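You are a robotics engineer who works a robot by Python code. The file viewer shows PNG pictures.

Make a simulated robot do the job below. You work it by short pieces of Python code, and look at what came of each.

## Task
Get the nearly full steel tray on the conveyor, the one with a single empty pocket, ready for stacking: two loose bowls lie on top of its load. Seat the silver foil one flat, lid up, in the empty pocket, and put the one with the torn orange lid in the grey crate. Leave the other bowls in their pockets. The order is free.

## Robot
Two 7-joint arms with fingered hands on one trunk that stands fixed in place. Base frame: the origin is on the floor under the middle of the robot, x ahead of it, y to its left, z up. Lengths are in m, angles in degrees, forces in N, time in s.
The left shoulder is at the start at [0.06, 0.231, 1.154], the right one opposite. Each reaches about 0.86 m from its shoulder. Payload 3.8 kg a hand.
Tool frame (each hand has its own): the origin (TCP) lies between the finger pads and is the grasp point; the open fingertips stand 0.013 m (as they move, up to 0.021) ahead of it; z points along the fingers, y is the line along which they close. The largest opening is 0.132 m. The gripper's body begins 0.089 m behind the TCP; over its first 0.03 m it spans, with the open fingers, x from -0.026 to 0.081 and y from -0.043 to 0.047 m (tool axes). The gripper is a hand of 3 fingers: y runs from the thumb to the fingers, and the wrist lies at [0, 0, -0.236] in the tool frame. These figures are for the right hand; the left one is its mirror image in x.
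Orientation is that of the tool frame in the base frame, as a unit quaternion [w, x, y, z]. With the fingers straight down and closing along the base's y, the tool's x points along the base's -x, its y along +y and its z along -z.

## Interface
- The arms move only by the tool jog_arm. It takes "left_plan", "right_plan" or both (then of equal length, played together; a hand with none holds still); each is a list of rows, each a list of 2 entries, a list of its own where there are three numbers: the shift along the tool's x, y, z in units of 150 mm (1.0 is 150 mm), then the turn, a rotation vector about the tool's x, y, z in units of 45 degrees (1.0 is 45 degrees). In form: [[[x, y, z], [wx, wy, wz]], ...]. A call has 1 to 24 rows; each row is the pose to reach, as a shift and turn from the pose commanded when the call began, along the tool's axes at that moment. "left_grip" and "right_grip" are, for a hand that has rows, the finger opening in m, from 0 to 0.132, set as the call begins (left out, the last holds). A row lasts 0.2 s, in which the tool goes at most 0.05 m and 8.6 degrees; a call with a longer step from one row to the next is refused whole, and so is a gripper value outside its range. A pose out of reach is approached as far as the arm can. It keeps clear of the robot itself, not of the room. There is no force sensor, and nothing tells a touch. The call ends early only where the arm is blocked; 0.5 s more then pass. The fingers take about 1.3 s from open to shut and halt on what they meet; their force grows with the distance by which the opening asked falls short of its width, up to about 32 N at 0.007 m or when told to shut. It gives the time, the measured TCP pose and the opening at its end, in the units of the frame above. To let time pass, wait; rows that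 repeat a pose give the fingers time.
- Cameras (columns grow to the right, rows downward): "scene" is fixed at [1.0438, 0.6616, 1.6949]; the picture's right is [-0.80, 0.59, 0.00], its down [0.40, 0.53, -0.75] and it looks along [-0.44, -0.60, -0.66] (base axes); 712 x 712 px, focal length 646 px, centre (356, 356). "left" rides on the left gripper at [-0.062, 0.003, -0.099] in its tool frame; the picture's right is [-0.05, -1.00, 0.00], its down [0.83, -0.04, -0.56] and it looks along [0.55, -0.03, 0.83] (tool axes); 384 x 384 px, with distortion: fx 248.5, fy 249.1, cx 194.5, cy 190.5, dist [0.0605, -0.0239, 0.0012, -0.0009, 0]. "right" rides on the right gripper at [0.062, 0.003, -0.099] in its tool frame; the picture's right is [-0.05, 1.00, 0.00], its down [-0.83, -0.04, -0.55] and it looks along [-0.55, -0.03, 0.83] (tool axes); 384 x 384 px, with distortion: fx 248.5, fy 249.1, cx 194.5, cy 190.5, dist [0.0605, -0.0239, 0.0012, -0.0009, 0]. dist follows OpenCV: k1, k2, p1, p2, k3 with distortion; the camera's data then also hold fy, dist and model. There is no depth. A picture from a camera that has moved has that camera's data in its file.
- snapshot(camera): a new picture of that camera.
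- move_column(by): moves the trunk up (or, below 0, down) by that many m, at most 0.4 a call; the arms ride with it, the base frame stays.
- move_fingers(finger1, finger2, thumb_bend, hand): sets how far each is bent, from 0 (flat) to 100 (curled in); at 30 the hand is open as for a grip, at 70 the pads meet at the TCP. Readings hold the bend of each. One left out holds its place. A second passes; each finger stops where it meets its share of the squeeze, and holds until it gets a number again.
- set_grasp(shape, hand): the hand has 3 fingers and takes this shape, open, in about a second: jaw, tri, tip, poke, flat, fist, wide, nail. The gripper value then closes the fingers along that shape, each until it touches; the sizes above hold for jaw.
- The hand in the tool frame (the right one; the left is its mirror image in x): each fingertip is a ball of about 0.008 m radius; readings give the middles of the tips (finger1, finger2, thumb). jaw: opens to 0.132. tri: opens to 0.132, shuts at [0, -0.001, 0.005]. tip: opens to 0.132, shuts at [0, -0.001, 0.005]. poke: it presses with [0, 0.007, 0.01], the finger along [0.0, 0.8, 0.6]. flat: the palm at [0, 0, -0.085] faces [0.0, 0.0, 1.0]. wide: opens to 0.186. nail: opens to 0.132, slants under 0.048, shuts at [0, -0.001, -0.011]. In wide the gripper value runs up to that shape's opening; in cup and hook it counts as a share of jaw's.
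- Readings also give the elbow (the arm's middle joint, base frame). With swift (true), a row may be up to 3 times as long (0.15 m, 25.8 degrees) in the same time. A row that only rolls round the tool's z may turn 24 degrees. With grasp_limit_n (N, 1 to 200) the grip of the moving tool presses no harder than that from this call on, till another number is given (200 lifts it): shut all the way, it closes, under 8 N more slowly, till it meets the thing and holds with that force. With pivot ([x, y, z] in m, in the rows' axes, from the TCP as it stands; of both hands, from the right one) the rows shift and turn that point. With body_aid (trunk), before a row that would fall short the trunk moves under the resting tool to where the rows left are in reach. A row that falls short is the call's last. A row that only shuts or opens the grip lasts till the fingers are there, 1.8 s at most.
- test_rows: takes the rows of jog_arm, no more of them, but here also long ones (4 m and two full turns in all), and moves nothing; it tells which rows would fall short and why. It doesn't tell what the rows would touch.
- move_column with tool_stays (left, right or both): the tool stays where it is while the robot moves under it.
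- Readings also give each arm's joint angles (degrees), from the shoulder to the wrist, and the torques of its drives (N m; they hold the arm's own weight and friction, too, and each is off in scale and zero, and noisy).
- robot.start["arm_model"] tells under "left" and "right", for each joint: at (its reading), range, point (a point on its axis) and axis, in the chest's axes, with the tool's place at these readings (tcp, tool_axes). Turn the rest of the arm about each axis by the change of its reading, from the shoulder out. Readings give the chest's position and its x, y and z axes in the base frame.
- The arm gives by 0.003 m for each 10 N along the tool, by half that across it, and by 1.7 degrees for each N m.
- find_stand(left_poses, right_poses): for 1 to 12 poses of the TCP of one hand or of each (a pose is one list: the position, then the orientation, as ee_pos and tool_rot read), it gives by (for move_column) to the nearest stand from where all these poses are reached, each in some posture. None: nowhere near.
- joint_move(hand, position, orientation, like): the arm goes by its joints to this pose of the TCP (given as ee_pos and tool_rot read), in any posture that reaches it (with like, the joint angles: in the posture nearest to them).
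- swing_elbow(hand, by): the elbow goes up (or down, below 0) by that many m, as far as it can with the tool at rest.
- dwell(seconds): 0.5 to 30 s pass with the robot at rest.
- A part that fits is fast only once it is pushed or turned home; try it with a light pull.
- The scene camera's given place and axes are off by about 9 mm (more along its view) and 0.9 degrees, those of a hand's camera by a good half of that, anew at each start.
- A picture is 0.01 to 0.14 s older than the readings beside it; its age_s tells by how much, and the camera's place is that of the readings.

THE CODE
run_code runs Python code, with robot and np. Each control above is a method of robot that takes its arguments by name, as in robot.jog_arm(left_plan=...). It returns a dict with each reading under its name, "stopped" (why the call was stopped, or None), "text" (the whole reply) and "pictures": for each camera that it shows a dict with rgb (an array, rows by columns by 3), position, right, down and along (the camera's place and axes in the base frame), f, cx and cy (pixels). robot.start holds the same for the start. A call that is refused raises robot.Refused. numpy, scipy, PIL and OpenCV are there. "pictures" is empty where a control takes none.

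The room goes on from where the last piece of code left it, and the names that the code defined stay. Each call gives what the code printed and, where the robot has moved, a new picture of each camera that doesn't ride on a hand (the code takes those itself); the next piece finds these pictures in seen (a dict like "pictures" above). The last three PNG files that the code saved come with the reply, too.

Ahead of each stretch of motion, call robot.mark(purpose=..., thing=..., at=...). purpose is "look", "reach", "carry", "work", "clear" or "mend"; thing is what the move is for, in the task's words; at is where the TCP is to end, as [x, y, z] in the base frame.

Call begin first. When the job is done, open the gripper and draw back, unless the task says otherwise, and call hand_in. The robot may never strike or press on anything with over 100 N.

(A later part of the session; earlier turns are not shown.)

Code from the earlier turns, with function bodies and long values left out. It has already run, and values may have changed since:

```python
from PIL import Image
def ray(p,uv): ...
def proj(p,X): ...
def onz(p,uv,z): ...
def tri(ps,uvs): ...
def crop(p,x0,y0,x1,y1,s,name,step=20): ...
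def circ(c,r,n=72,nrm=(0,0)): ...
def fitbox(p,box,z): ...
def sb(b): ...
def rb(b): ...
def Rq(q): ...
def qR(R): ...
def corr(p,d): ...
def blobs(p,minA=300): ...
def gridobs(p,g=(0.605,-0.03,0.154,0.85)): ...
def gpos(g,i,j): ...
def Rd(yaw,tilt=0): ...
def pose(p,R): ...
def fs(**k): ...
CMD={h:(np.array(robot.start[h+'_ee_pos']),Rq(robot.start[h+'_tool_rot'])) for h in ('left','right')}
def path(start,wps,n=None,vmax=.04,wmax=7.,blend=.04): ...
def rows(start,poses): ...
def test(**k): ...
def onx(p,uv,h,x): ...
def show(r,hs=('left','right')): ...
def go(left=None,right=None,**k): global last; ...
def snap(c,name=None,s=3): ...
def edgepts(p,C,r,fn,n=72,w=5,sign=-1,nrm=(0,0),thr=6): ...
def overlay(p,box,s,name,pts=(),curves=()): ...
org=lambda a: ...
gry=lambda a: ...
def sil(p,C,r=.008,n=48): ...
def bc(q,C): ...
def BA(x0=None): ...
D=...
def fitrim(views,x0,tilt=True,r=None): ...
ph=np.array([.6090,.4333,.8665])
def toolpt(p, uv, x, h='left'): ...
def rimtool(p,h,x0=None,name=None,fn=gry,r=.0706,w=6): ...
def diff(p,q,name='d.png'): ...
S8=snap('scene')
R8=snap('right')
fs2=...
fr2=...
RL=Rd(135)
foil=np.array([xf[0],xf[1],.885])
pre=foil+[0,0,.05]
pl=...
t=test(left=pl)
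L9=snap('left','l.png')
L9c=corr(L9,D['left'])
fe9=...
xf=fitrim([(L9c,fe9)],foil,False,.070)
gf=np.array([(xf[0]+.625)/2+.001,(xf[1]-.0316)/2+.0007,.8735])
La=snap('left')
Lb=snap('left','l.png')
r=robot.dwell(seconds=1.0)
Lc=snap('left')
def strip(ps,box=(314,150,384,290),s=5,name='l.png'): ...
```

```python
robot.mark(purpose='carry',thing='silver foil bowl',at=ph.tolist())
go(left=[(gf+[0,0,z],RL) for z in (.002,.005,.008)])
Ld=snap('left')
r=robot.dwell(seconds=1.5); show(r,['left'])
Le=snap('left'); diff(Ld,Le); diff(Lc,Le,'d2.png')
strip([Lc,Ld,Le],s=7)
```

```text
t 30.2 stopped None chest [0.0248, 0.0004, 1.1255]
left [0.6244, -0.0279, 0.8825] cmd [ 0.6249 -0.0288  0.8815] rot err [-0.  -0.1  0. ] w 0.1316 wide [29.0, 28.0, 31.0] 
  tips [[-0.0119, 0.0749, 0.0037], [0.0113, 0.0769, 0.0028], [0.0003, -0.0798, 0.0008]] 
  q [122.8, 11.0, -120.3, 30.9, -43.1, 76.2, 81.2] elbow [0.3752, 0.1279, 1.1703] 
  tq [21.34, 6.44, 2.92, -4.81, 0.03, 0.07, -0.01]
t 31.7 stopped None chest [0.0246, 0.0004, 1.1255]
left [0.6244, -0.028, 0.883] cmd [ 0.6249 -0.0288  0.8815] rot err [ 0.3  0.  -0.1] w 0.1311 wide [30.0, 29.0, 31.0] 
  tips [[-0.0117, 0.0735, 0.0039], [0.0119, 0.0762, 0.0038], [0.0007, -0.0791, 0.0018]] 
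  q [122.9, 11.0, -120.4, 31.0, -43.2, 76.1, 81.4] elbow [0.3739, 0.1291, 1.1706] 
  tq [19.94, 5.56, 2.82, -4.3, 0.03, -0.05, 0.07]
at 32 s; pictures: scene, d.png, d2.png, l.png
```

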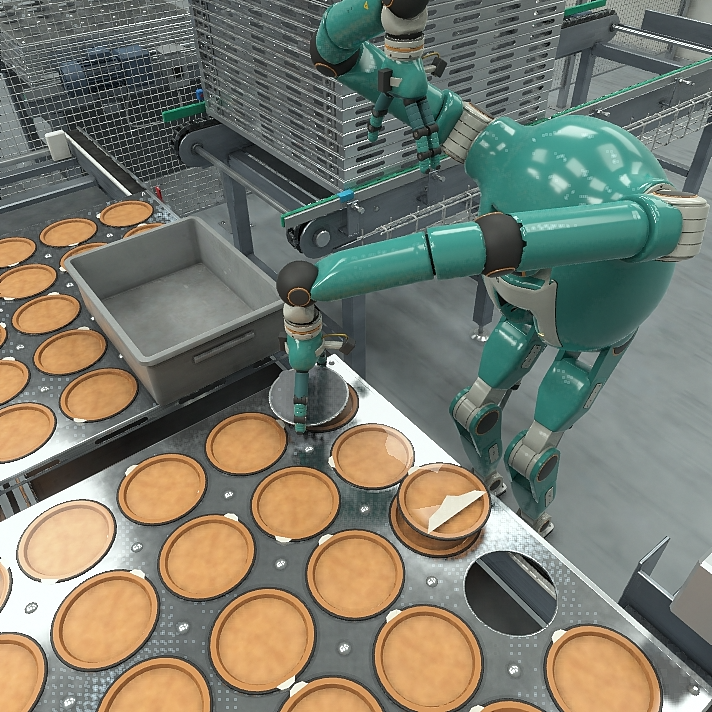

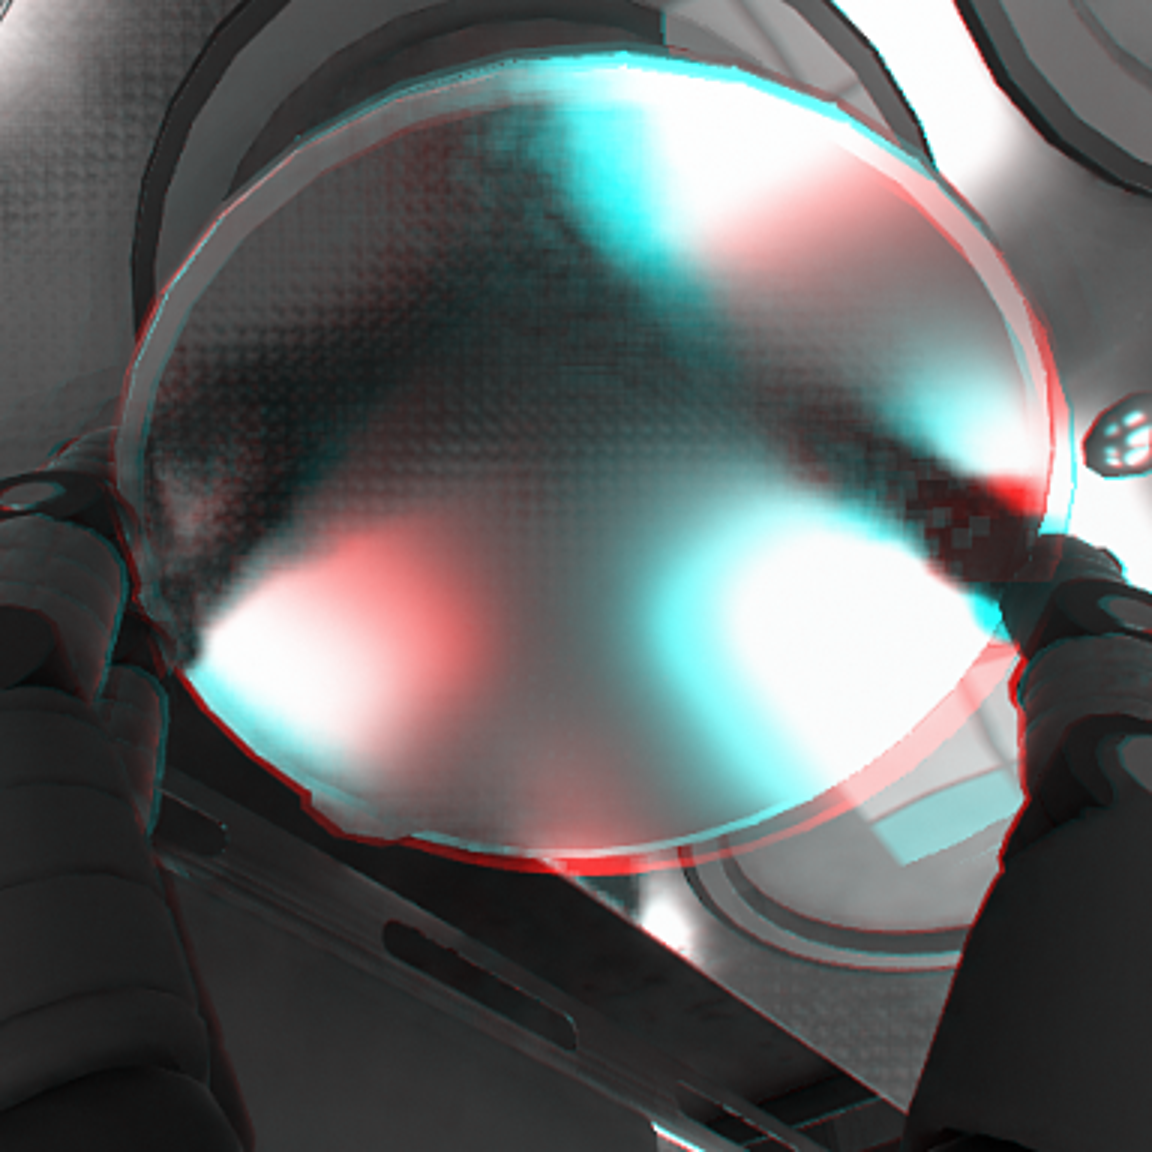

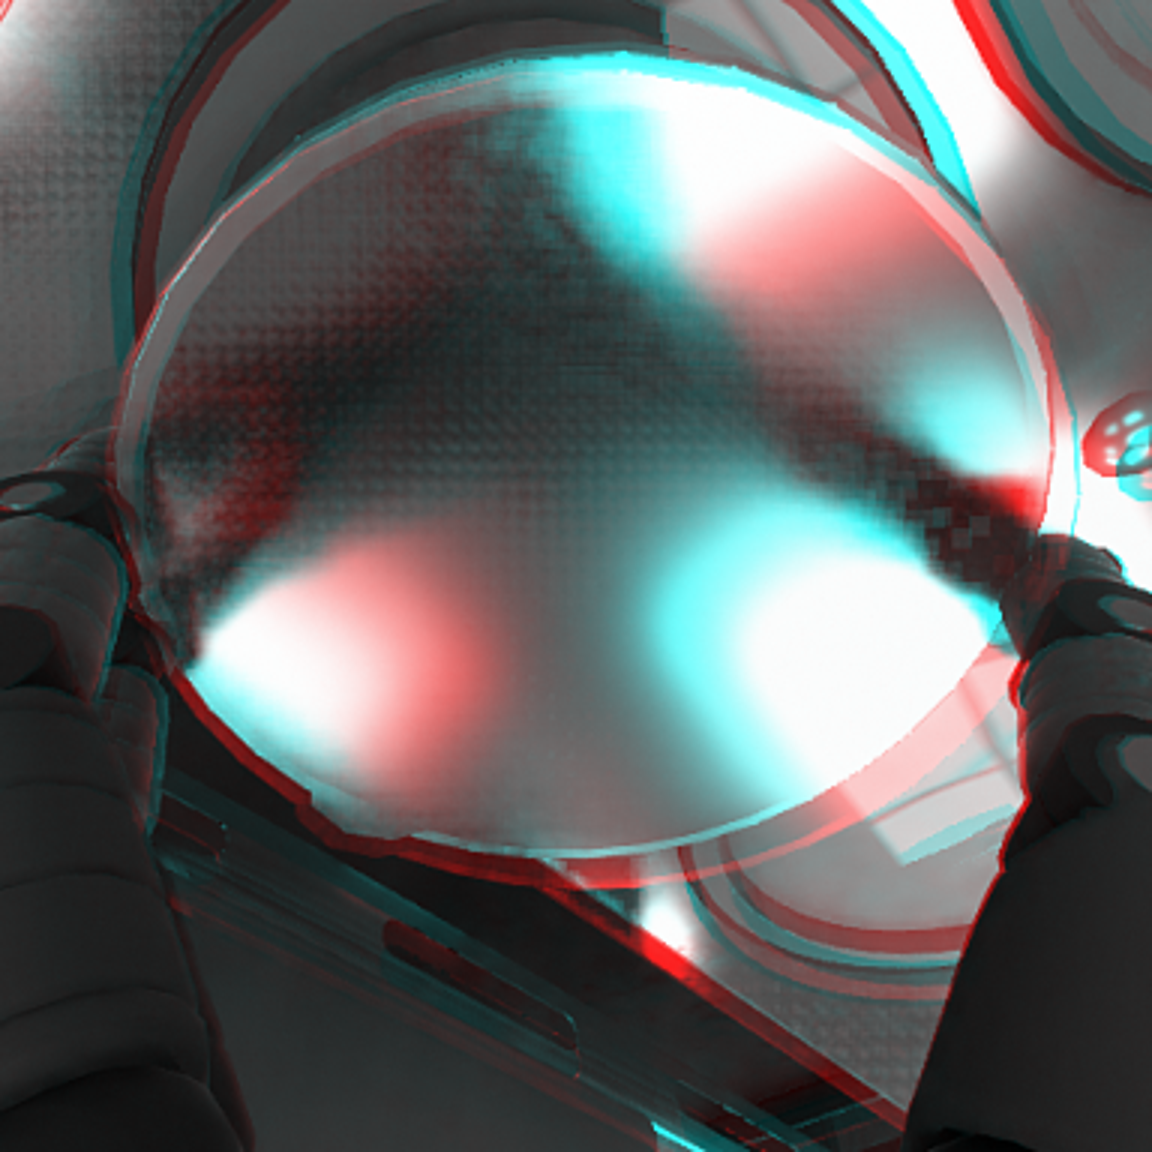

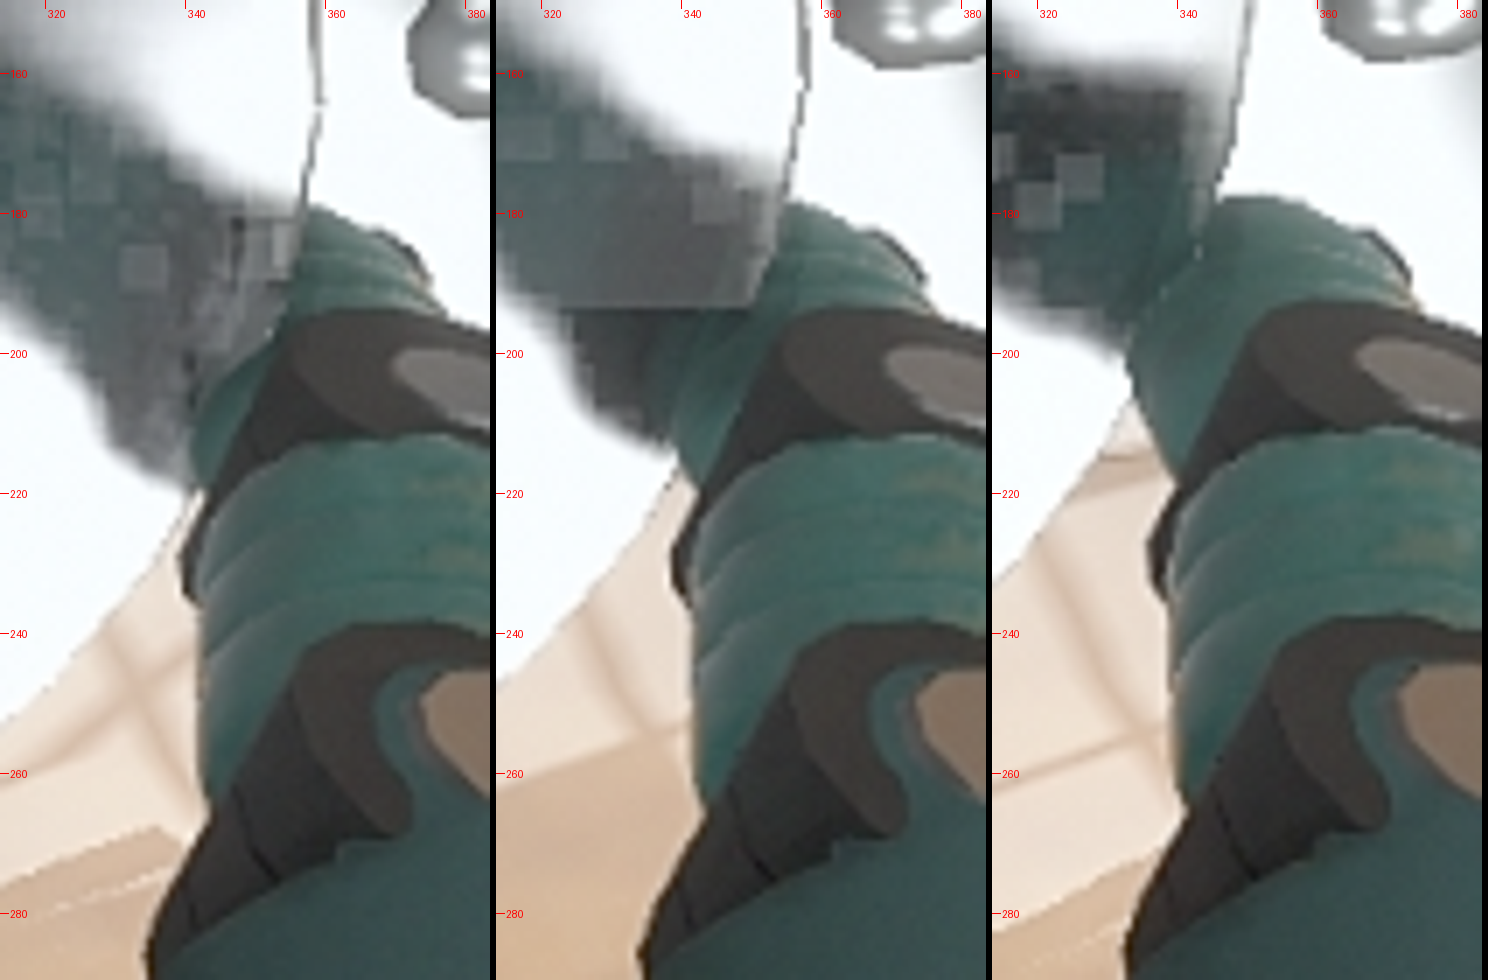

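```python
g2=np.array([.6249,-.0288,.8745])-.0105*RL[:,1]
robot.mark(purpose='mend',thing='silver foil bowl',at=g2.tolist())
go(left=[(gf+[0,0,.004],RL),(gf+[0,0,.001],RL)])
go(left=[(gf+[0,0,.001],RL),((gf+g2)/2+[0,0,.0005],RL),(g2,RL)],left_grip=.174)
go(left=[CMD['left']],left_grip=0.0,grasp_limit_n=12)
r=robot.dwell(seconds=1.0); show(r,['left'])
Lf=snap('left','l.png')
```

```text
t 32.6 stopped None chest [0.0235, -0.0004, 1.125]
left [0.6253, -0.0295, 0.879] cmd [ 0.6249 -0.0288  0.8745] rot err [ 0.7  0.2 -0.1] w 0.1314 wide [30.0, 28.0, 31.0] 
  tips [[-0.0125, 0.0742, 0.0043], [0.0119, 0.0762, 0.0038], [0.0007, -0.0791, 0.0018]] 
  q [122.7, 10.8, -120.7, 31.4, -43.6, 75.2, 81.8] elbow [0.3776, 0.127, 1.1698] 
  tq [15.4, 5.09, 1.45, -3.25, 0.02, 0.02, 0.01]
t 34.7 stopped None chest [0.026, 0.0001, 1.125]
left [0.6308, -0.0213, 0.8747] cmd [ 0.6323 -0.0214  0.8745] rot err [0.  0.1 0. ] w 0.1736 wide [11.0, 9.0, 0.0] 
  tips [[-0.0117, 0.094, -0.0082], [0.0123, 0.0955, -0.0077], [0.0003, -0.0959, -0.0097]] 
  q [120.9, 10.1, -120.3, 27.0, -43.4, 77.1, 79.0] elbow [0.3748, 0.1259, 1.1578] 
  tq [20.23, 5.69, 2.24, -3.91, -0.04, -0.04, 0.15]
t 40.2 stopped None chest [0.026, 0.0001, 1.125]
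left [0.6308, -0.0212, 0.8746] cmd [ 0.6323 -0.0214  0.8745] rot err [0.  0.1 0. ] w 0.1509 wide [19.0, 17.0, 22.0] 
  tips [[-0.0124, 0.0857, -0.0027], [0.0119, 0.0882, -0.0031], [-0.0002, -0.0741, 0.0039]] 
  q [120.9, 10.1, -120.3, 27.0, -43.4, 77.1, 79.1] elbow [0.3748, 0.1259, 1.1578] 
  tq [19.94, 5.53, 2.0, -3.84, -0.02, 0.02, 0.06]
t 41.2 stopped None chest [0.026, 0.0001, 1.125]
left [0.6308, -0.0212, 0.8746] cmd [ 0.6323 -0.0214  0.8745] rot err [0.  0.1 0. ] w 0.148 wide [20.0, 18.0, 19.0] 
  tips [[-0.0122, 0.0845, -0.0021], [0.0122, 0.0867, -0.0016], [-0.0007, -0.0759, 0.0041]] 
  q [120.9, 10.1, -120.3, 27.0, -43.4, 77.1, 79.1] elbow [0.3748, 0.1259, 1.1578] 
  tq [19.41, 6.22, 1.79, -4.42, -0.1, -0.15, 0.08]
at 41 s; pictures: scene, l.png
```

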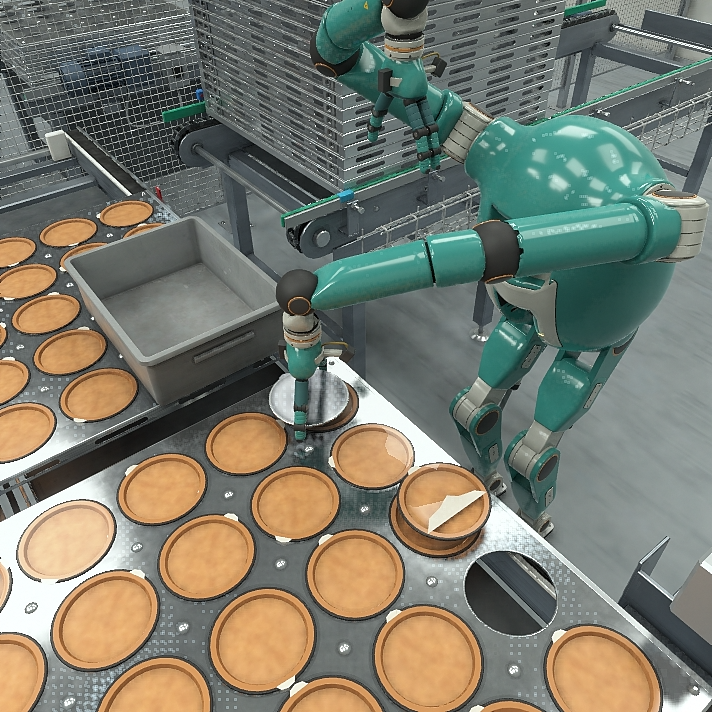

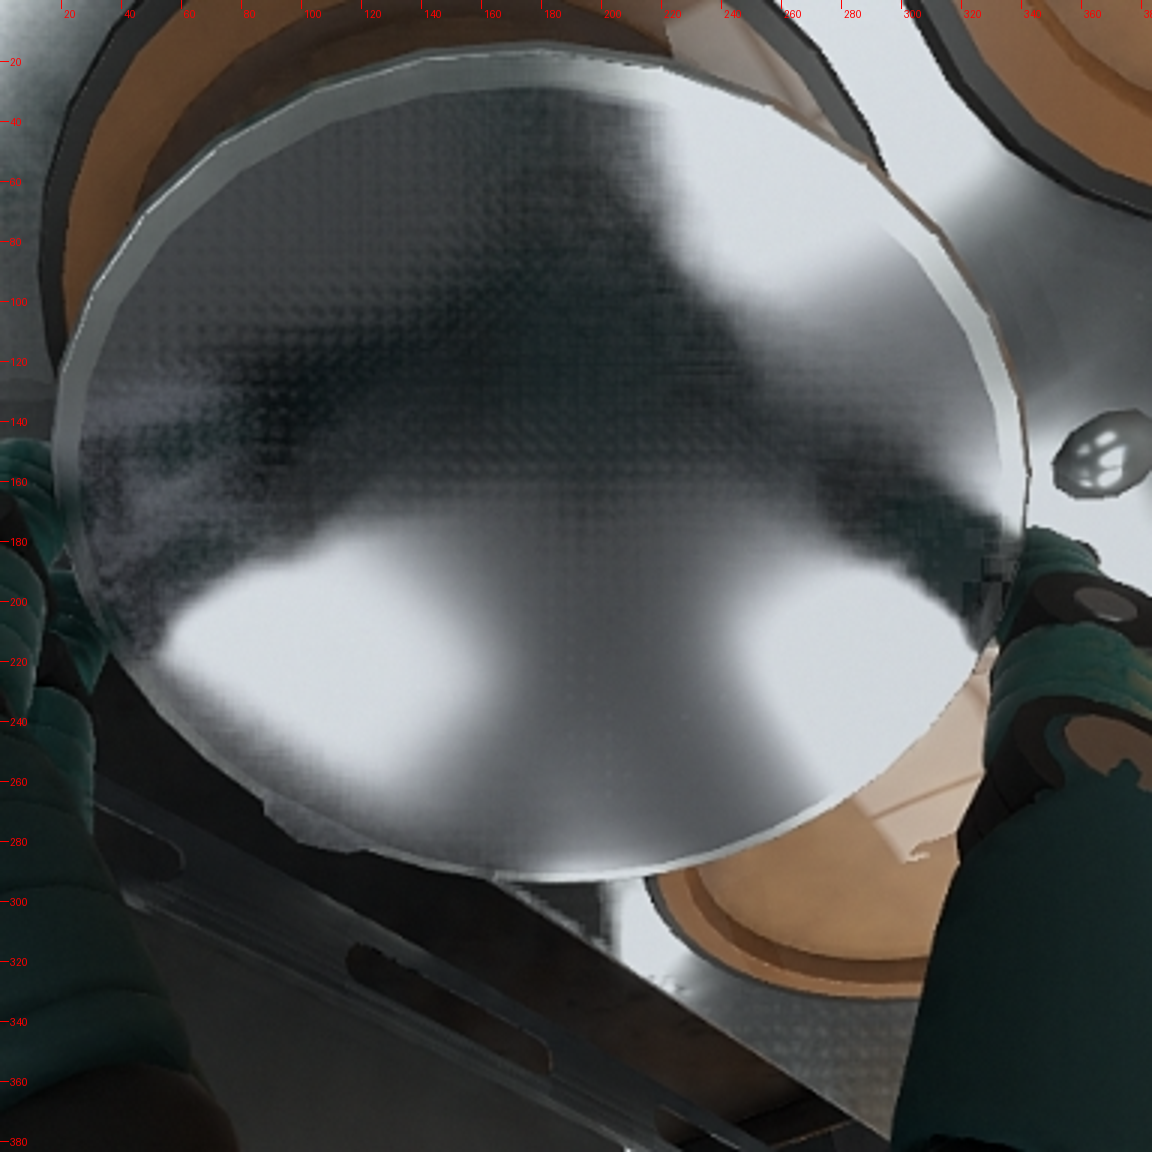

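```python
print(last['text'])
r=robot.dwell(seconds=1.0); show(r,['left'])
Lg=snap('left'); diff(Lf,Lg)
strip([Lc,Lf,Lg],box=(304,150,384,290),s=6)
print(toolpt(Lf,np.array((1105,603))/3-.5,-.009),toolpt(Lf,np.array((1112,745))/3-.5,-.011))
```

```text
t: 40.2
left_ee_pos: [0.6308, -0.0212, 0.8746]
left_tool_rot: [0.0, 0.924, -0.383, 0.001]
left_gripper_width: 0.1509
left_shape: wide
left_bend: [19.0, 17.0, 22.0]
left_fingertips: [[-0.0124, 0.0857, -0.0027], [0.0119, 0.0882, -0.0031], [-0.0002, -0.0741, 0.0039]]
left_joint angles: [120.9, 10.1, -120.3, 27.0, -43.4, 77.1, 79.1]
left_joint torques: [19.94, 5.53, 2.0, -3.84, -0.02, 0.02, 0.06]
left_elbow: [0.3748, 0.1259, 1.1578]
right_ee_pos: [0.3521, -0.1193, 1.2295]
right_tool_rot: [0.0, 0.0, 1.0, -0.001]
right_gripper_width: 0.1319
right_shape: jaw
right_bend: [30.0, 30.0, 30.0]
right_fingertips: [[0.0124, 0.0736, 0.0051], [-0.0126, 0.0738, 0.0049], [0.0001, -0.0746, 0.0041]]
right_joint angles: [137.7, 61.8, -59.3, 100.1, 130.2, -115.6, -6.5]
right_joint torques: [11.27, 2.13, 4.19, -3.86, 0.01, -0.12, 0.0]
right_elbow: [0.3003, -0.3739, 1.3185]
left joints allow a turn about the tool's z of: [250.0, -100.0]
trunk travel left (down, up): [-0.423, 0.058]
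chest position: [0.026, 0.0001, 1.125]
chest axes: [[0.9362, 0.0, -0.3515], [0.0, 1.0, 0.0], [0.3515, 0.0, 0.9362]]
t 42.5 stopped None chest [0.026, 0.0001, 1.125]
left [0.6309, -0.0211, 0.8746] cmd [ 0.6323 -0.0214  0.8745] rot err [0.  0.1 0. ] w 0.1482 wide [19.0, 18.0, 21.0] 
  tips [[-0.0119, 0.0853, -0.0017], [0.0122, 0.0867, -0.0016], [0.0011, -0.0738, 0.0034]] 
  q [120.9, 10.1, -120.3, 27.0, -43.4, 77.1, 79.1] elbow [0.3748, 0.1259, 1.1578] 
  tq [20.02, 5.11, 2.06, -4.07, 0.01, -0.01, 0.04]
[-0.009  -0.0728 -0.0169] [-0.011  -0.0554 -0.0463]
at 43 s; pictures: scene, d.png, l.png
```

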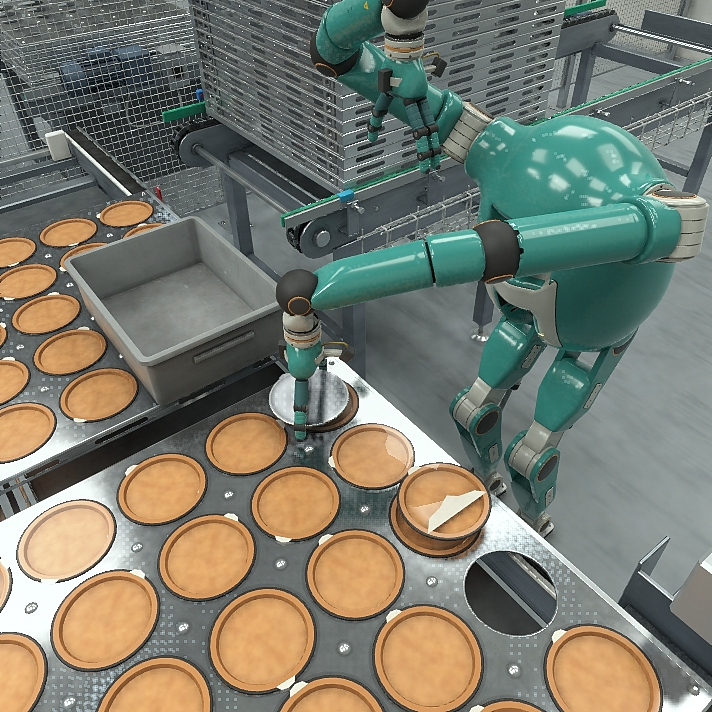

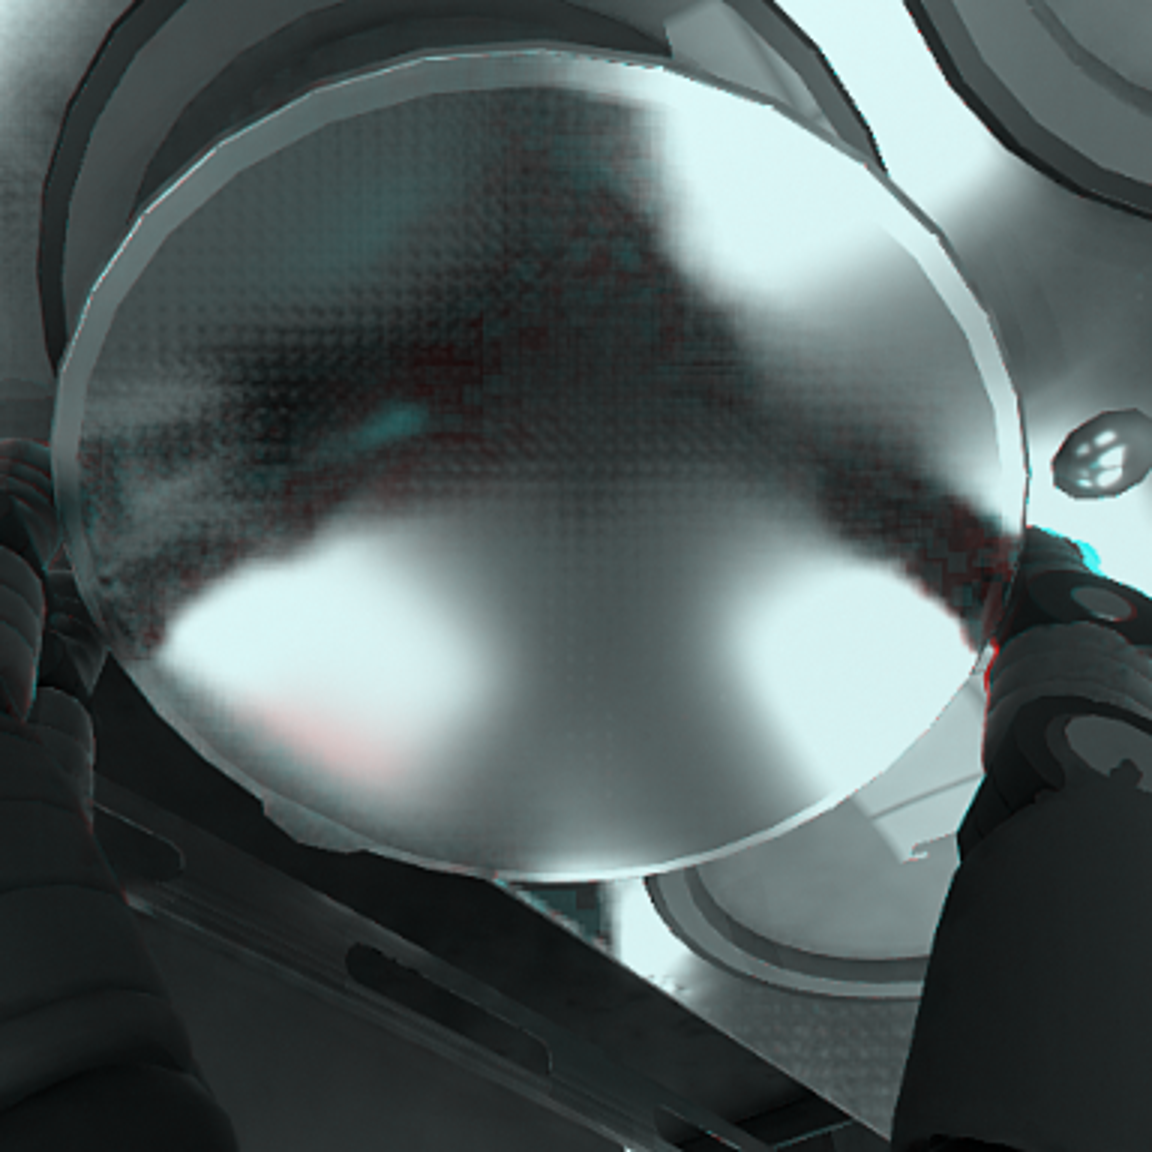

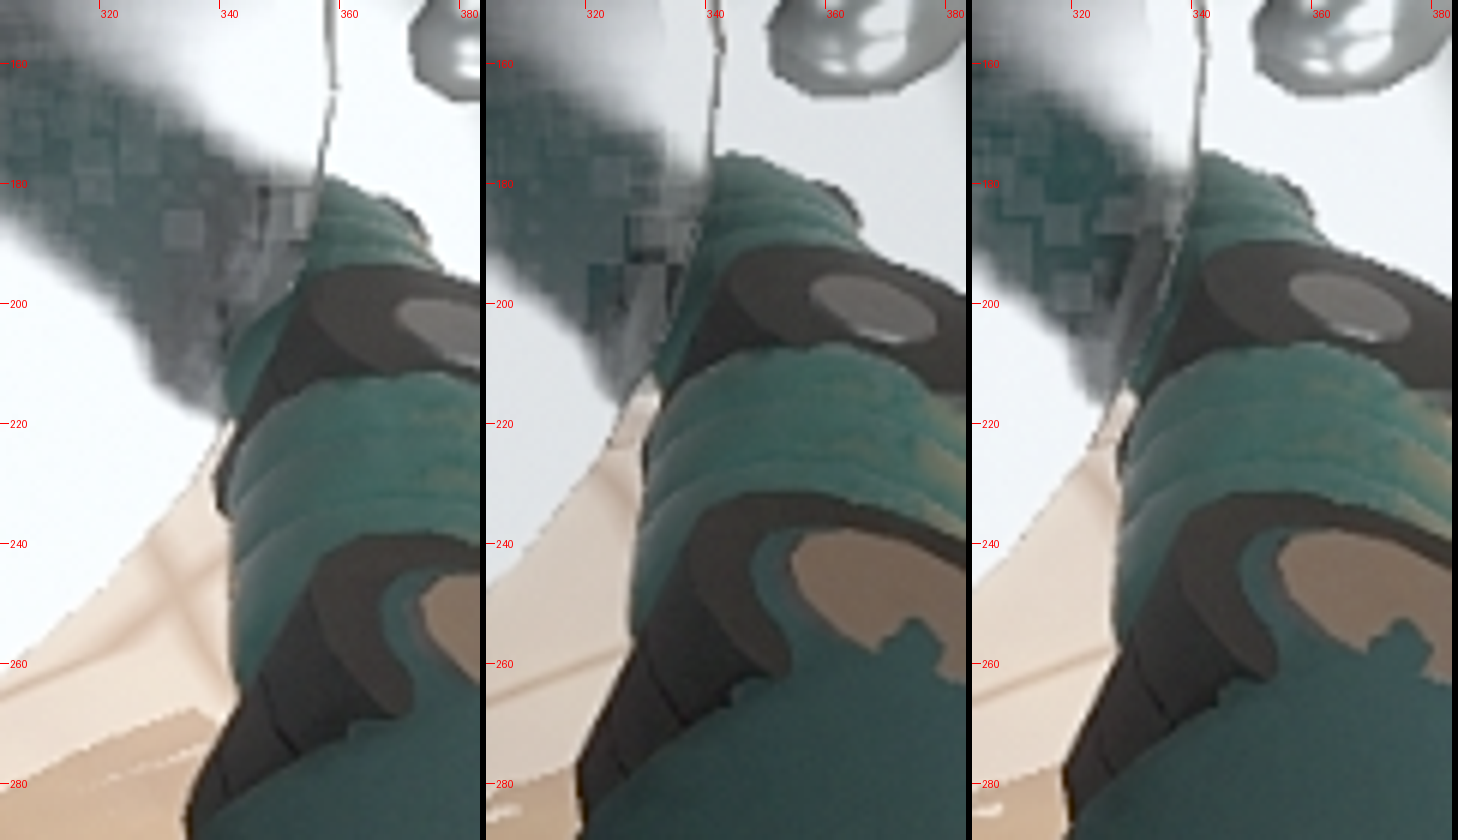

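```python
go(left=[(g2+[0,0,.0025],RL)])
Lh=snap('left')
r=robot.dwell(seconds=1.0); show(r,['left'])
Li=snap('left','l2.png'); diff(Lg,Li)
strip([Lg,Lh,Li],box=(304,150,384,290),s=6)
```

```text
t 45.3 stopped None chest [0.026, 0.0001, 1.125]
left [0.6316, -0.021, 0.8768] cmd [ 0.6323 -0.0214  0.877 ] rot err [0.  0.1 0. ] w 0.1471 wide [19.0, 18.0, 19.0] 
  tips [[-0.0119, 0.0853, -0.0017], [0.0122, 0.0867, -0.0016], [0.0007, -0.0751, 0.004]] 
  q [121.1, 10.2, -120.2, 27.1, -43.4, 77.2, 79.1] elbow [0.3762, 0.126, 1.16] 
  tq [20.23, 5.93, 2.35, -3.91, -0.02, -0.04, 0.06]
t 46.4 stopped None chest [0.026, 0.0001, 1.125]
left [0.6316, -0.0209, 0.8767] cmd [ 0.6323 -0.0214  0.877 ] rot err [0.  0.1 0. ] w 0.1464 wide [19.0, 18.0, 18.0] 
  tips [[-0.0119, 0.0853, -0.0017], [0.0122, 0.0867, -0.0016], [0.0003, -0.0754, 0.0036]] 
  q [121.1, 10.2, -120.2, 27.1, -43.4, 77.2, 79.1] elbow [0.3762, 0.126, 1.16] 
  tq [20.04, 5.44, 2.36, -3.93, 0.02, -0.02, 0.03]
at 46 s; pictures: scene, l2.png, d.png, l.png
```

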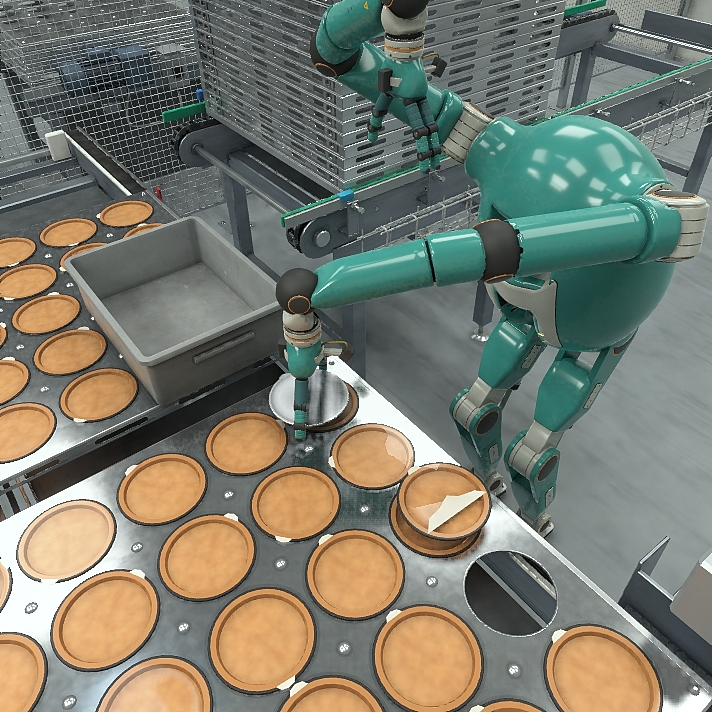

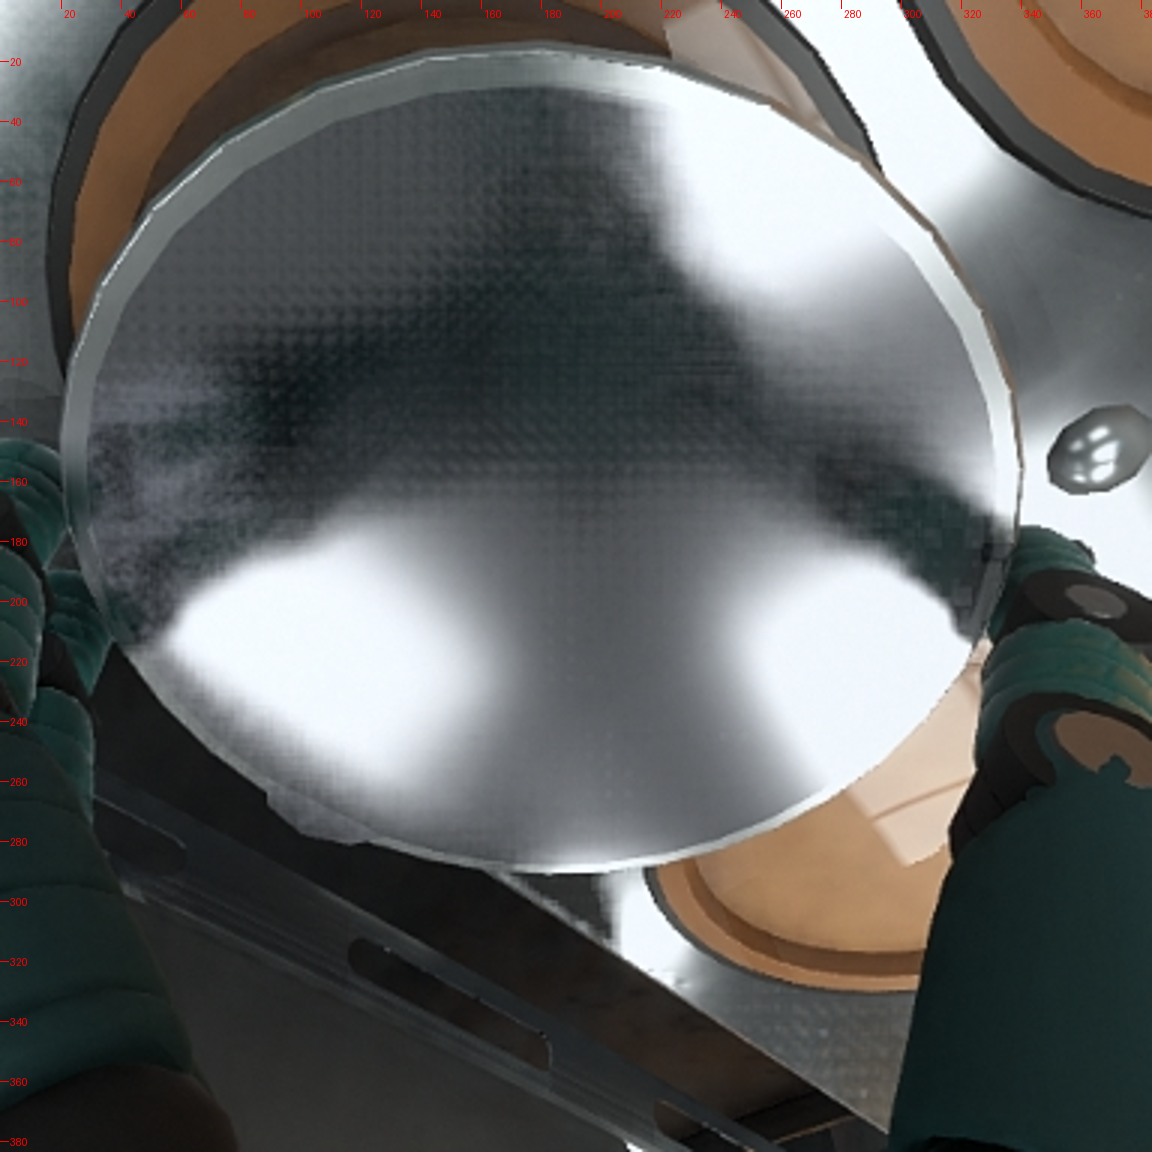

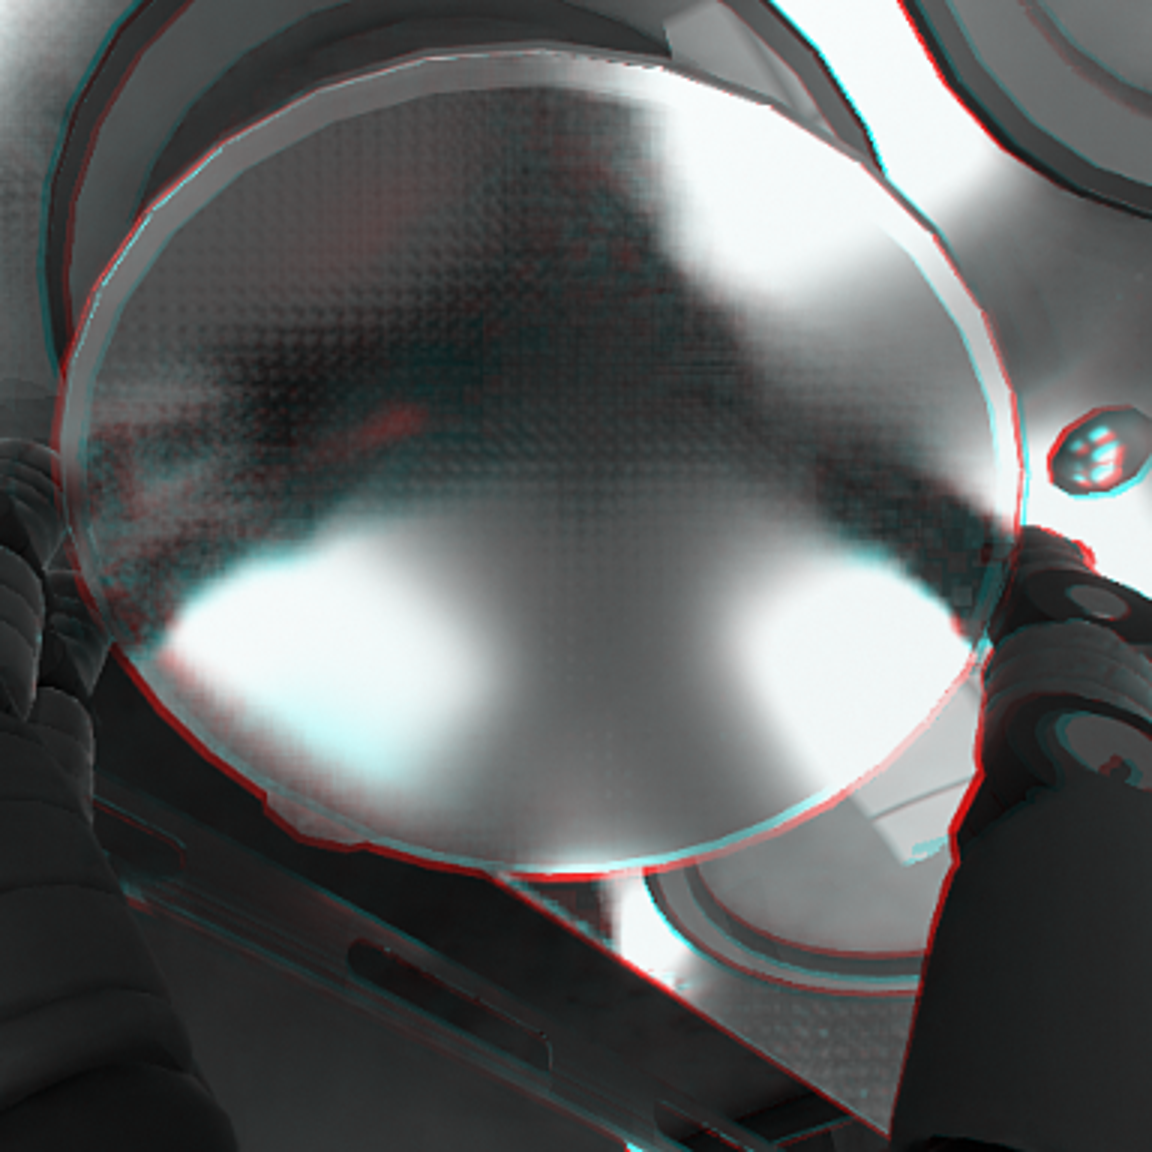

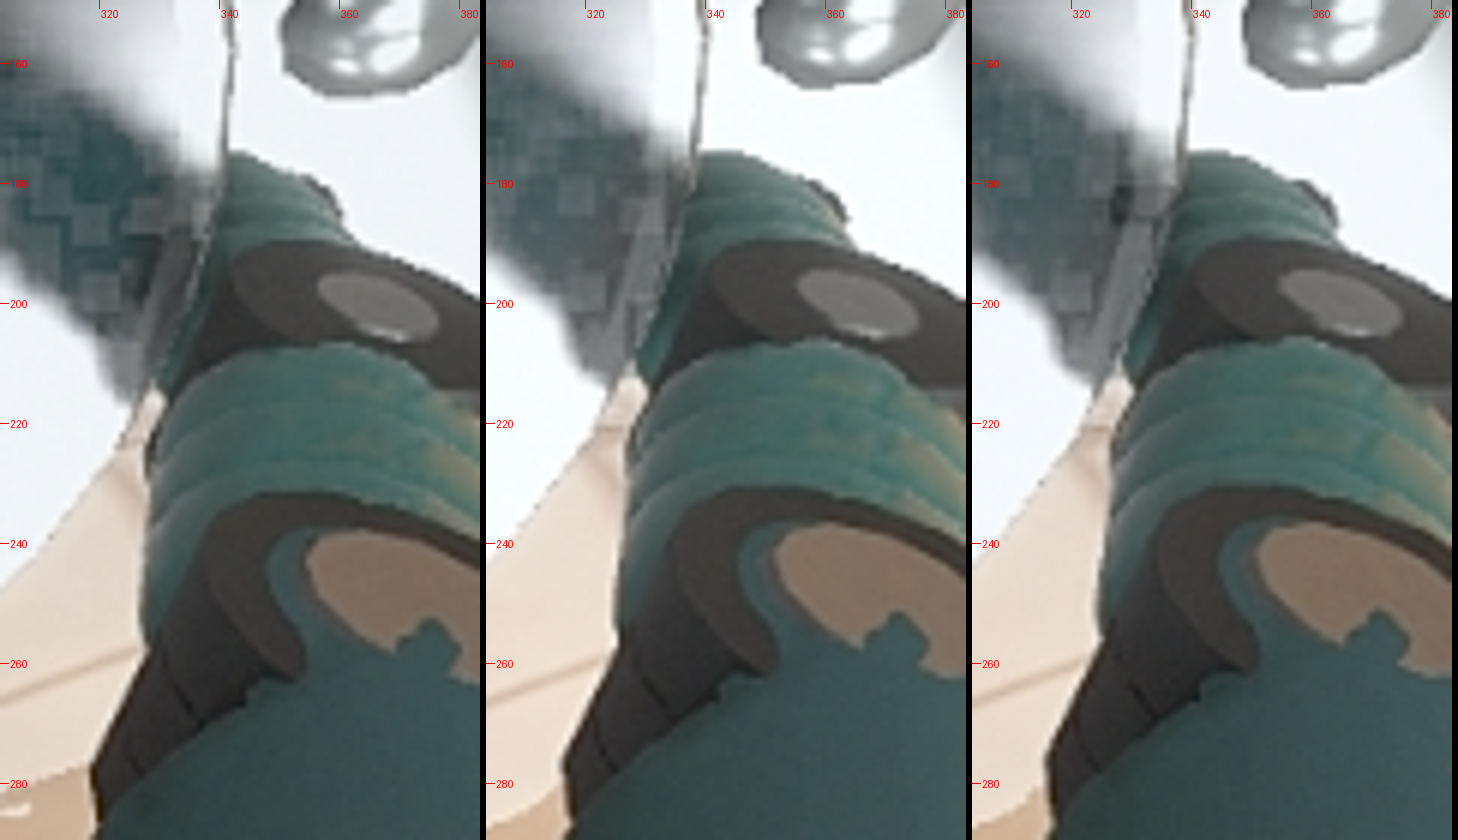

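```python
r=robot.move_fingers(thumb_bend=55,hand='left'); show(r,['left'])
Lj=snap('left')
r=robot.dwell(seconds=0.5); show(r,['left'])
Lk=snap('left','l2.png'); diff(Lj,Lk)
strip([Li,Lj,Lk],box=(304,150,384,290),s=6)
```

```text
t 49.5 stopped None chest [0.026, 0.0001, 1.125]
left [0.6317, -0.0208, 0.8769] cmd [ 0.6323 -0.0214  0.877 ] rot err [0.  0.1 0. ] w 0.147 fingers [19.0, 18.0, 17.0] 
  tips [[-0.0119, 0.0853, -0.0017], [0.0122, 0.0867, -0.0016], [0.0003, -0.0754, 0.0052]] 
  q [121.1, 10.2, -120.2, 27.1, -43.4, 77.2, 79.1] elbow [0.3762, 0.126, 1.16] 
  tq [19.96, 5.05, 2.0, -3.64, 0.08, -0.06, 0.09]
t 50.1 stopped None chest [0.026, 0.0001, 1.125]
left [0.6317, -0.0209, 0.8768] cmd [ 0.6323 -0.0214  0.877 ] rot err [0.  0.1 0. ] w 0.1471 fingers [19.0, 18.0, 17.0] 
  tips [[-0.0119, 0.0853, -0.0017], [0.0122, 0.0867, -0.0016], [0.0003, -0.0754, 0.0052]] 
  q [121.1, 10.2, -120.2, 27.1, -43.4, 77.2, 79.1] elbow [0.3762, 0.126, 1.16] 
  tq [19.96, 5.3, 2.4, -3.39, 0.14, 0.06, 0.09]
at 50 s; pictures: scene, l2.png, d.png, l.png
```

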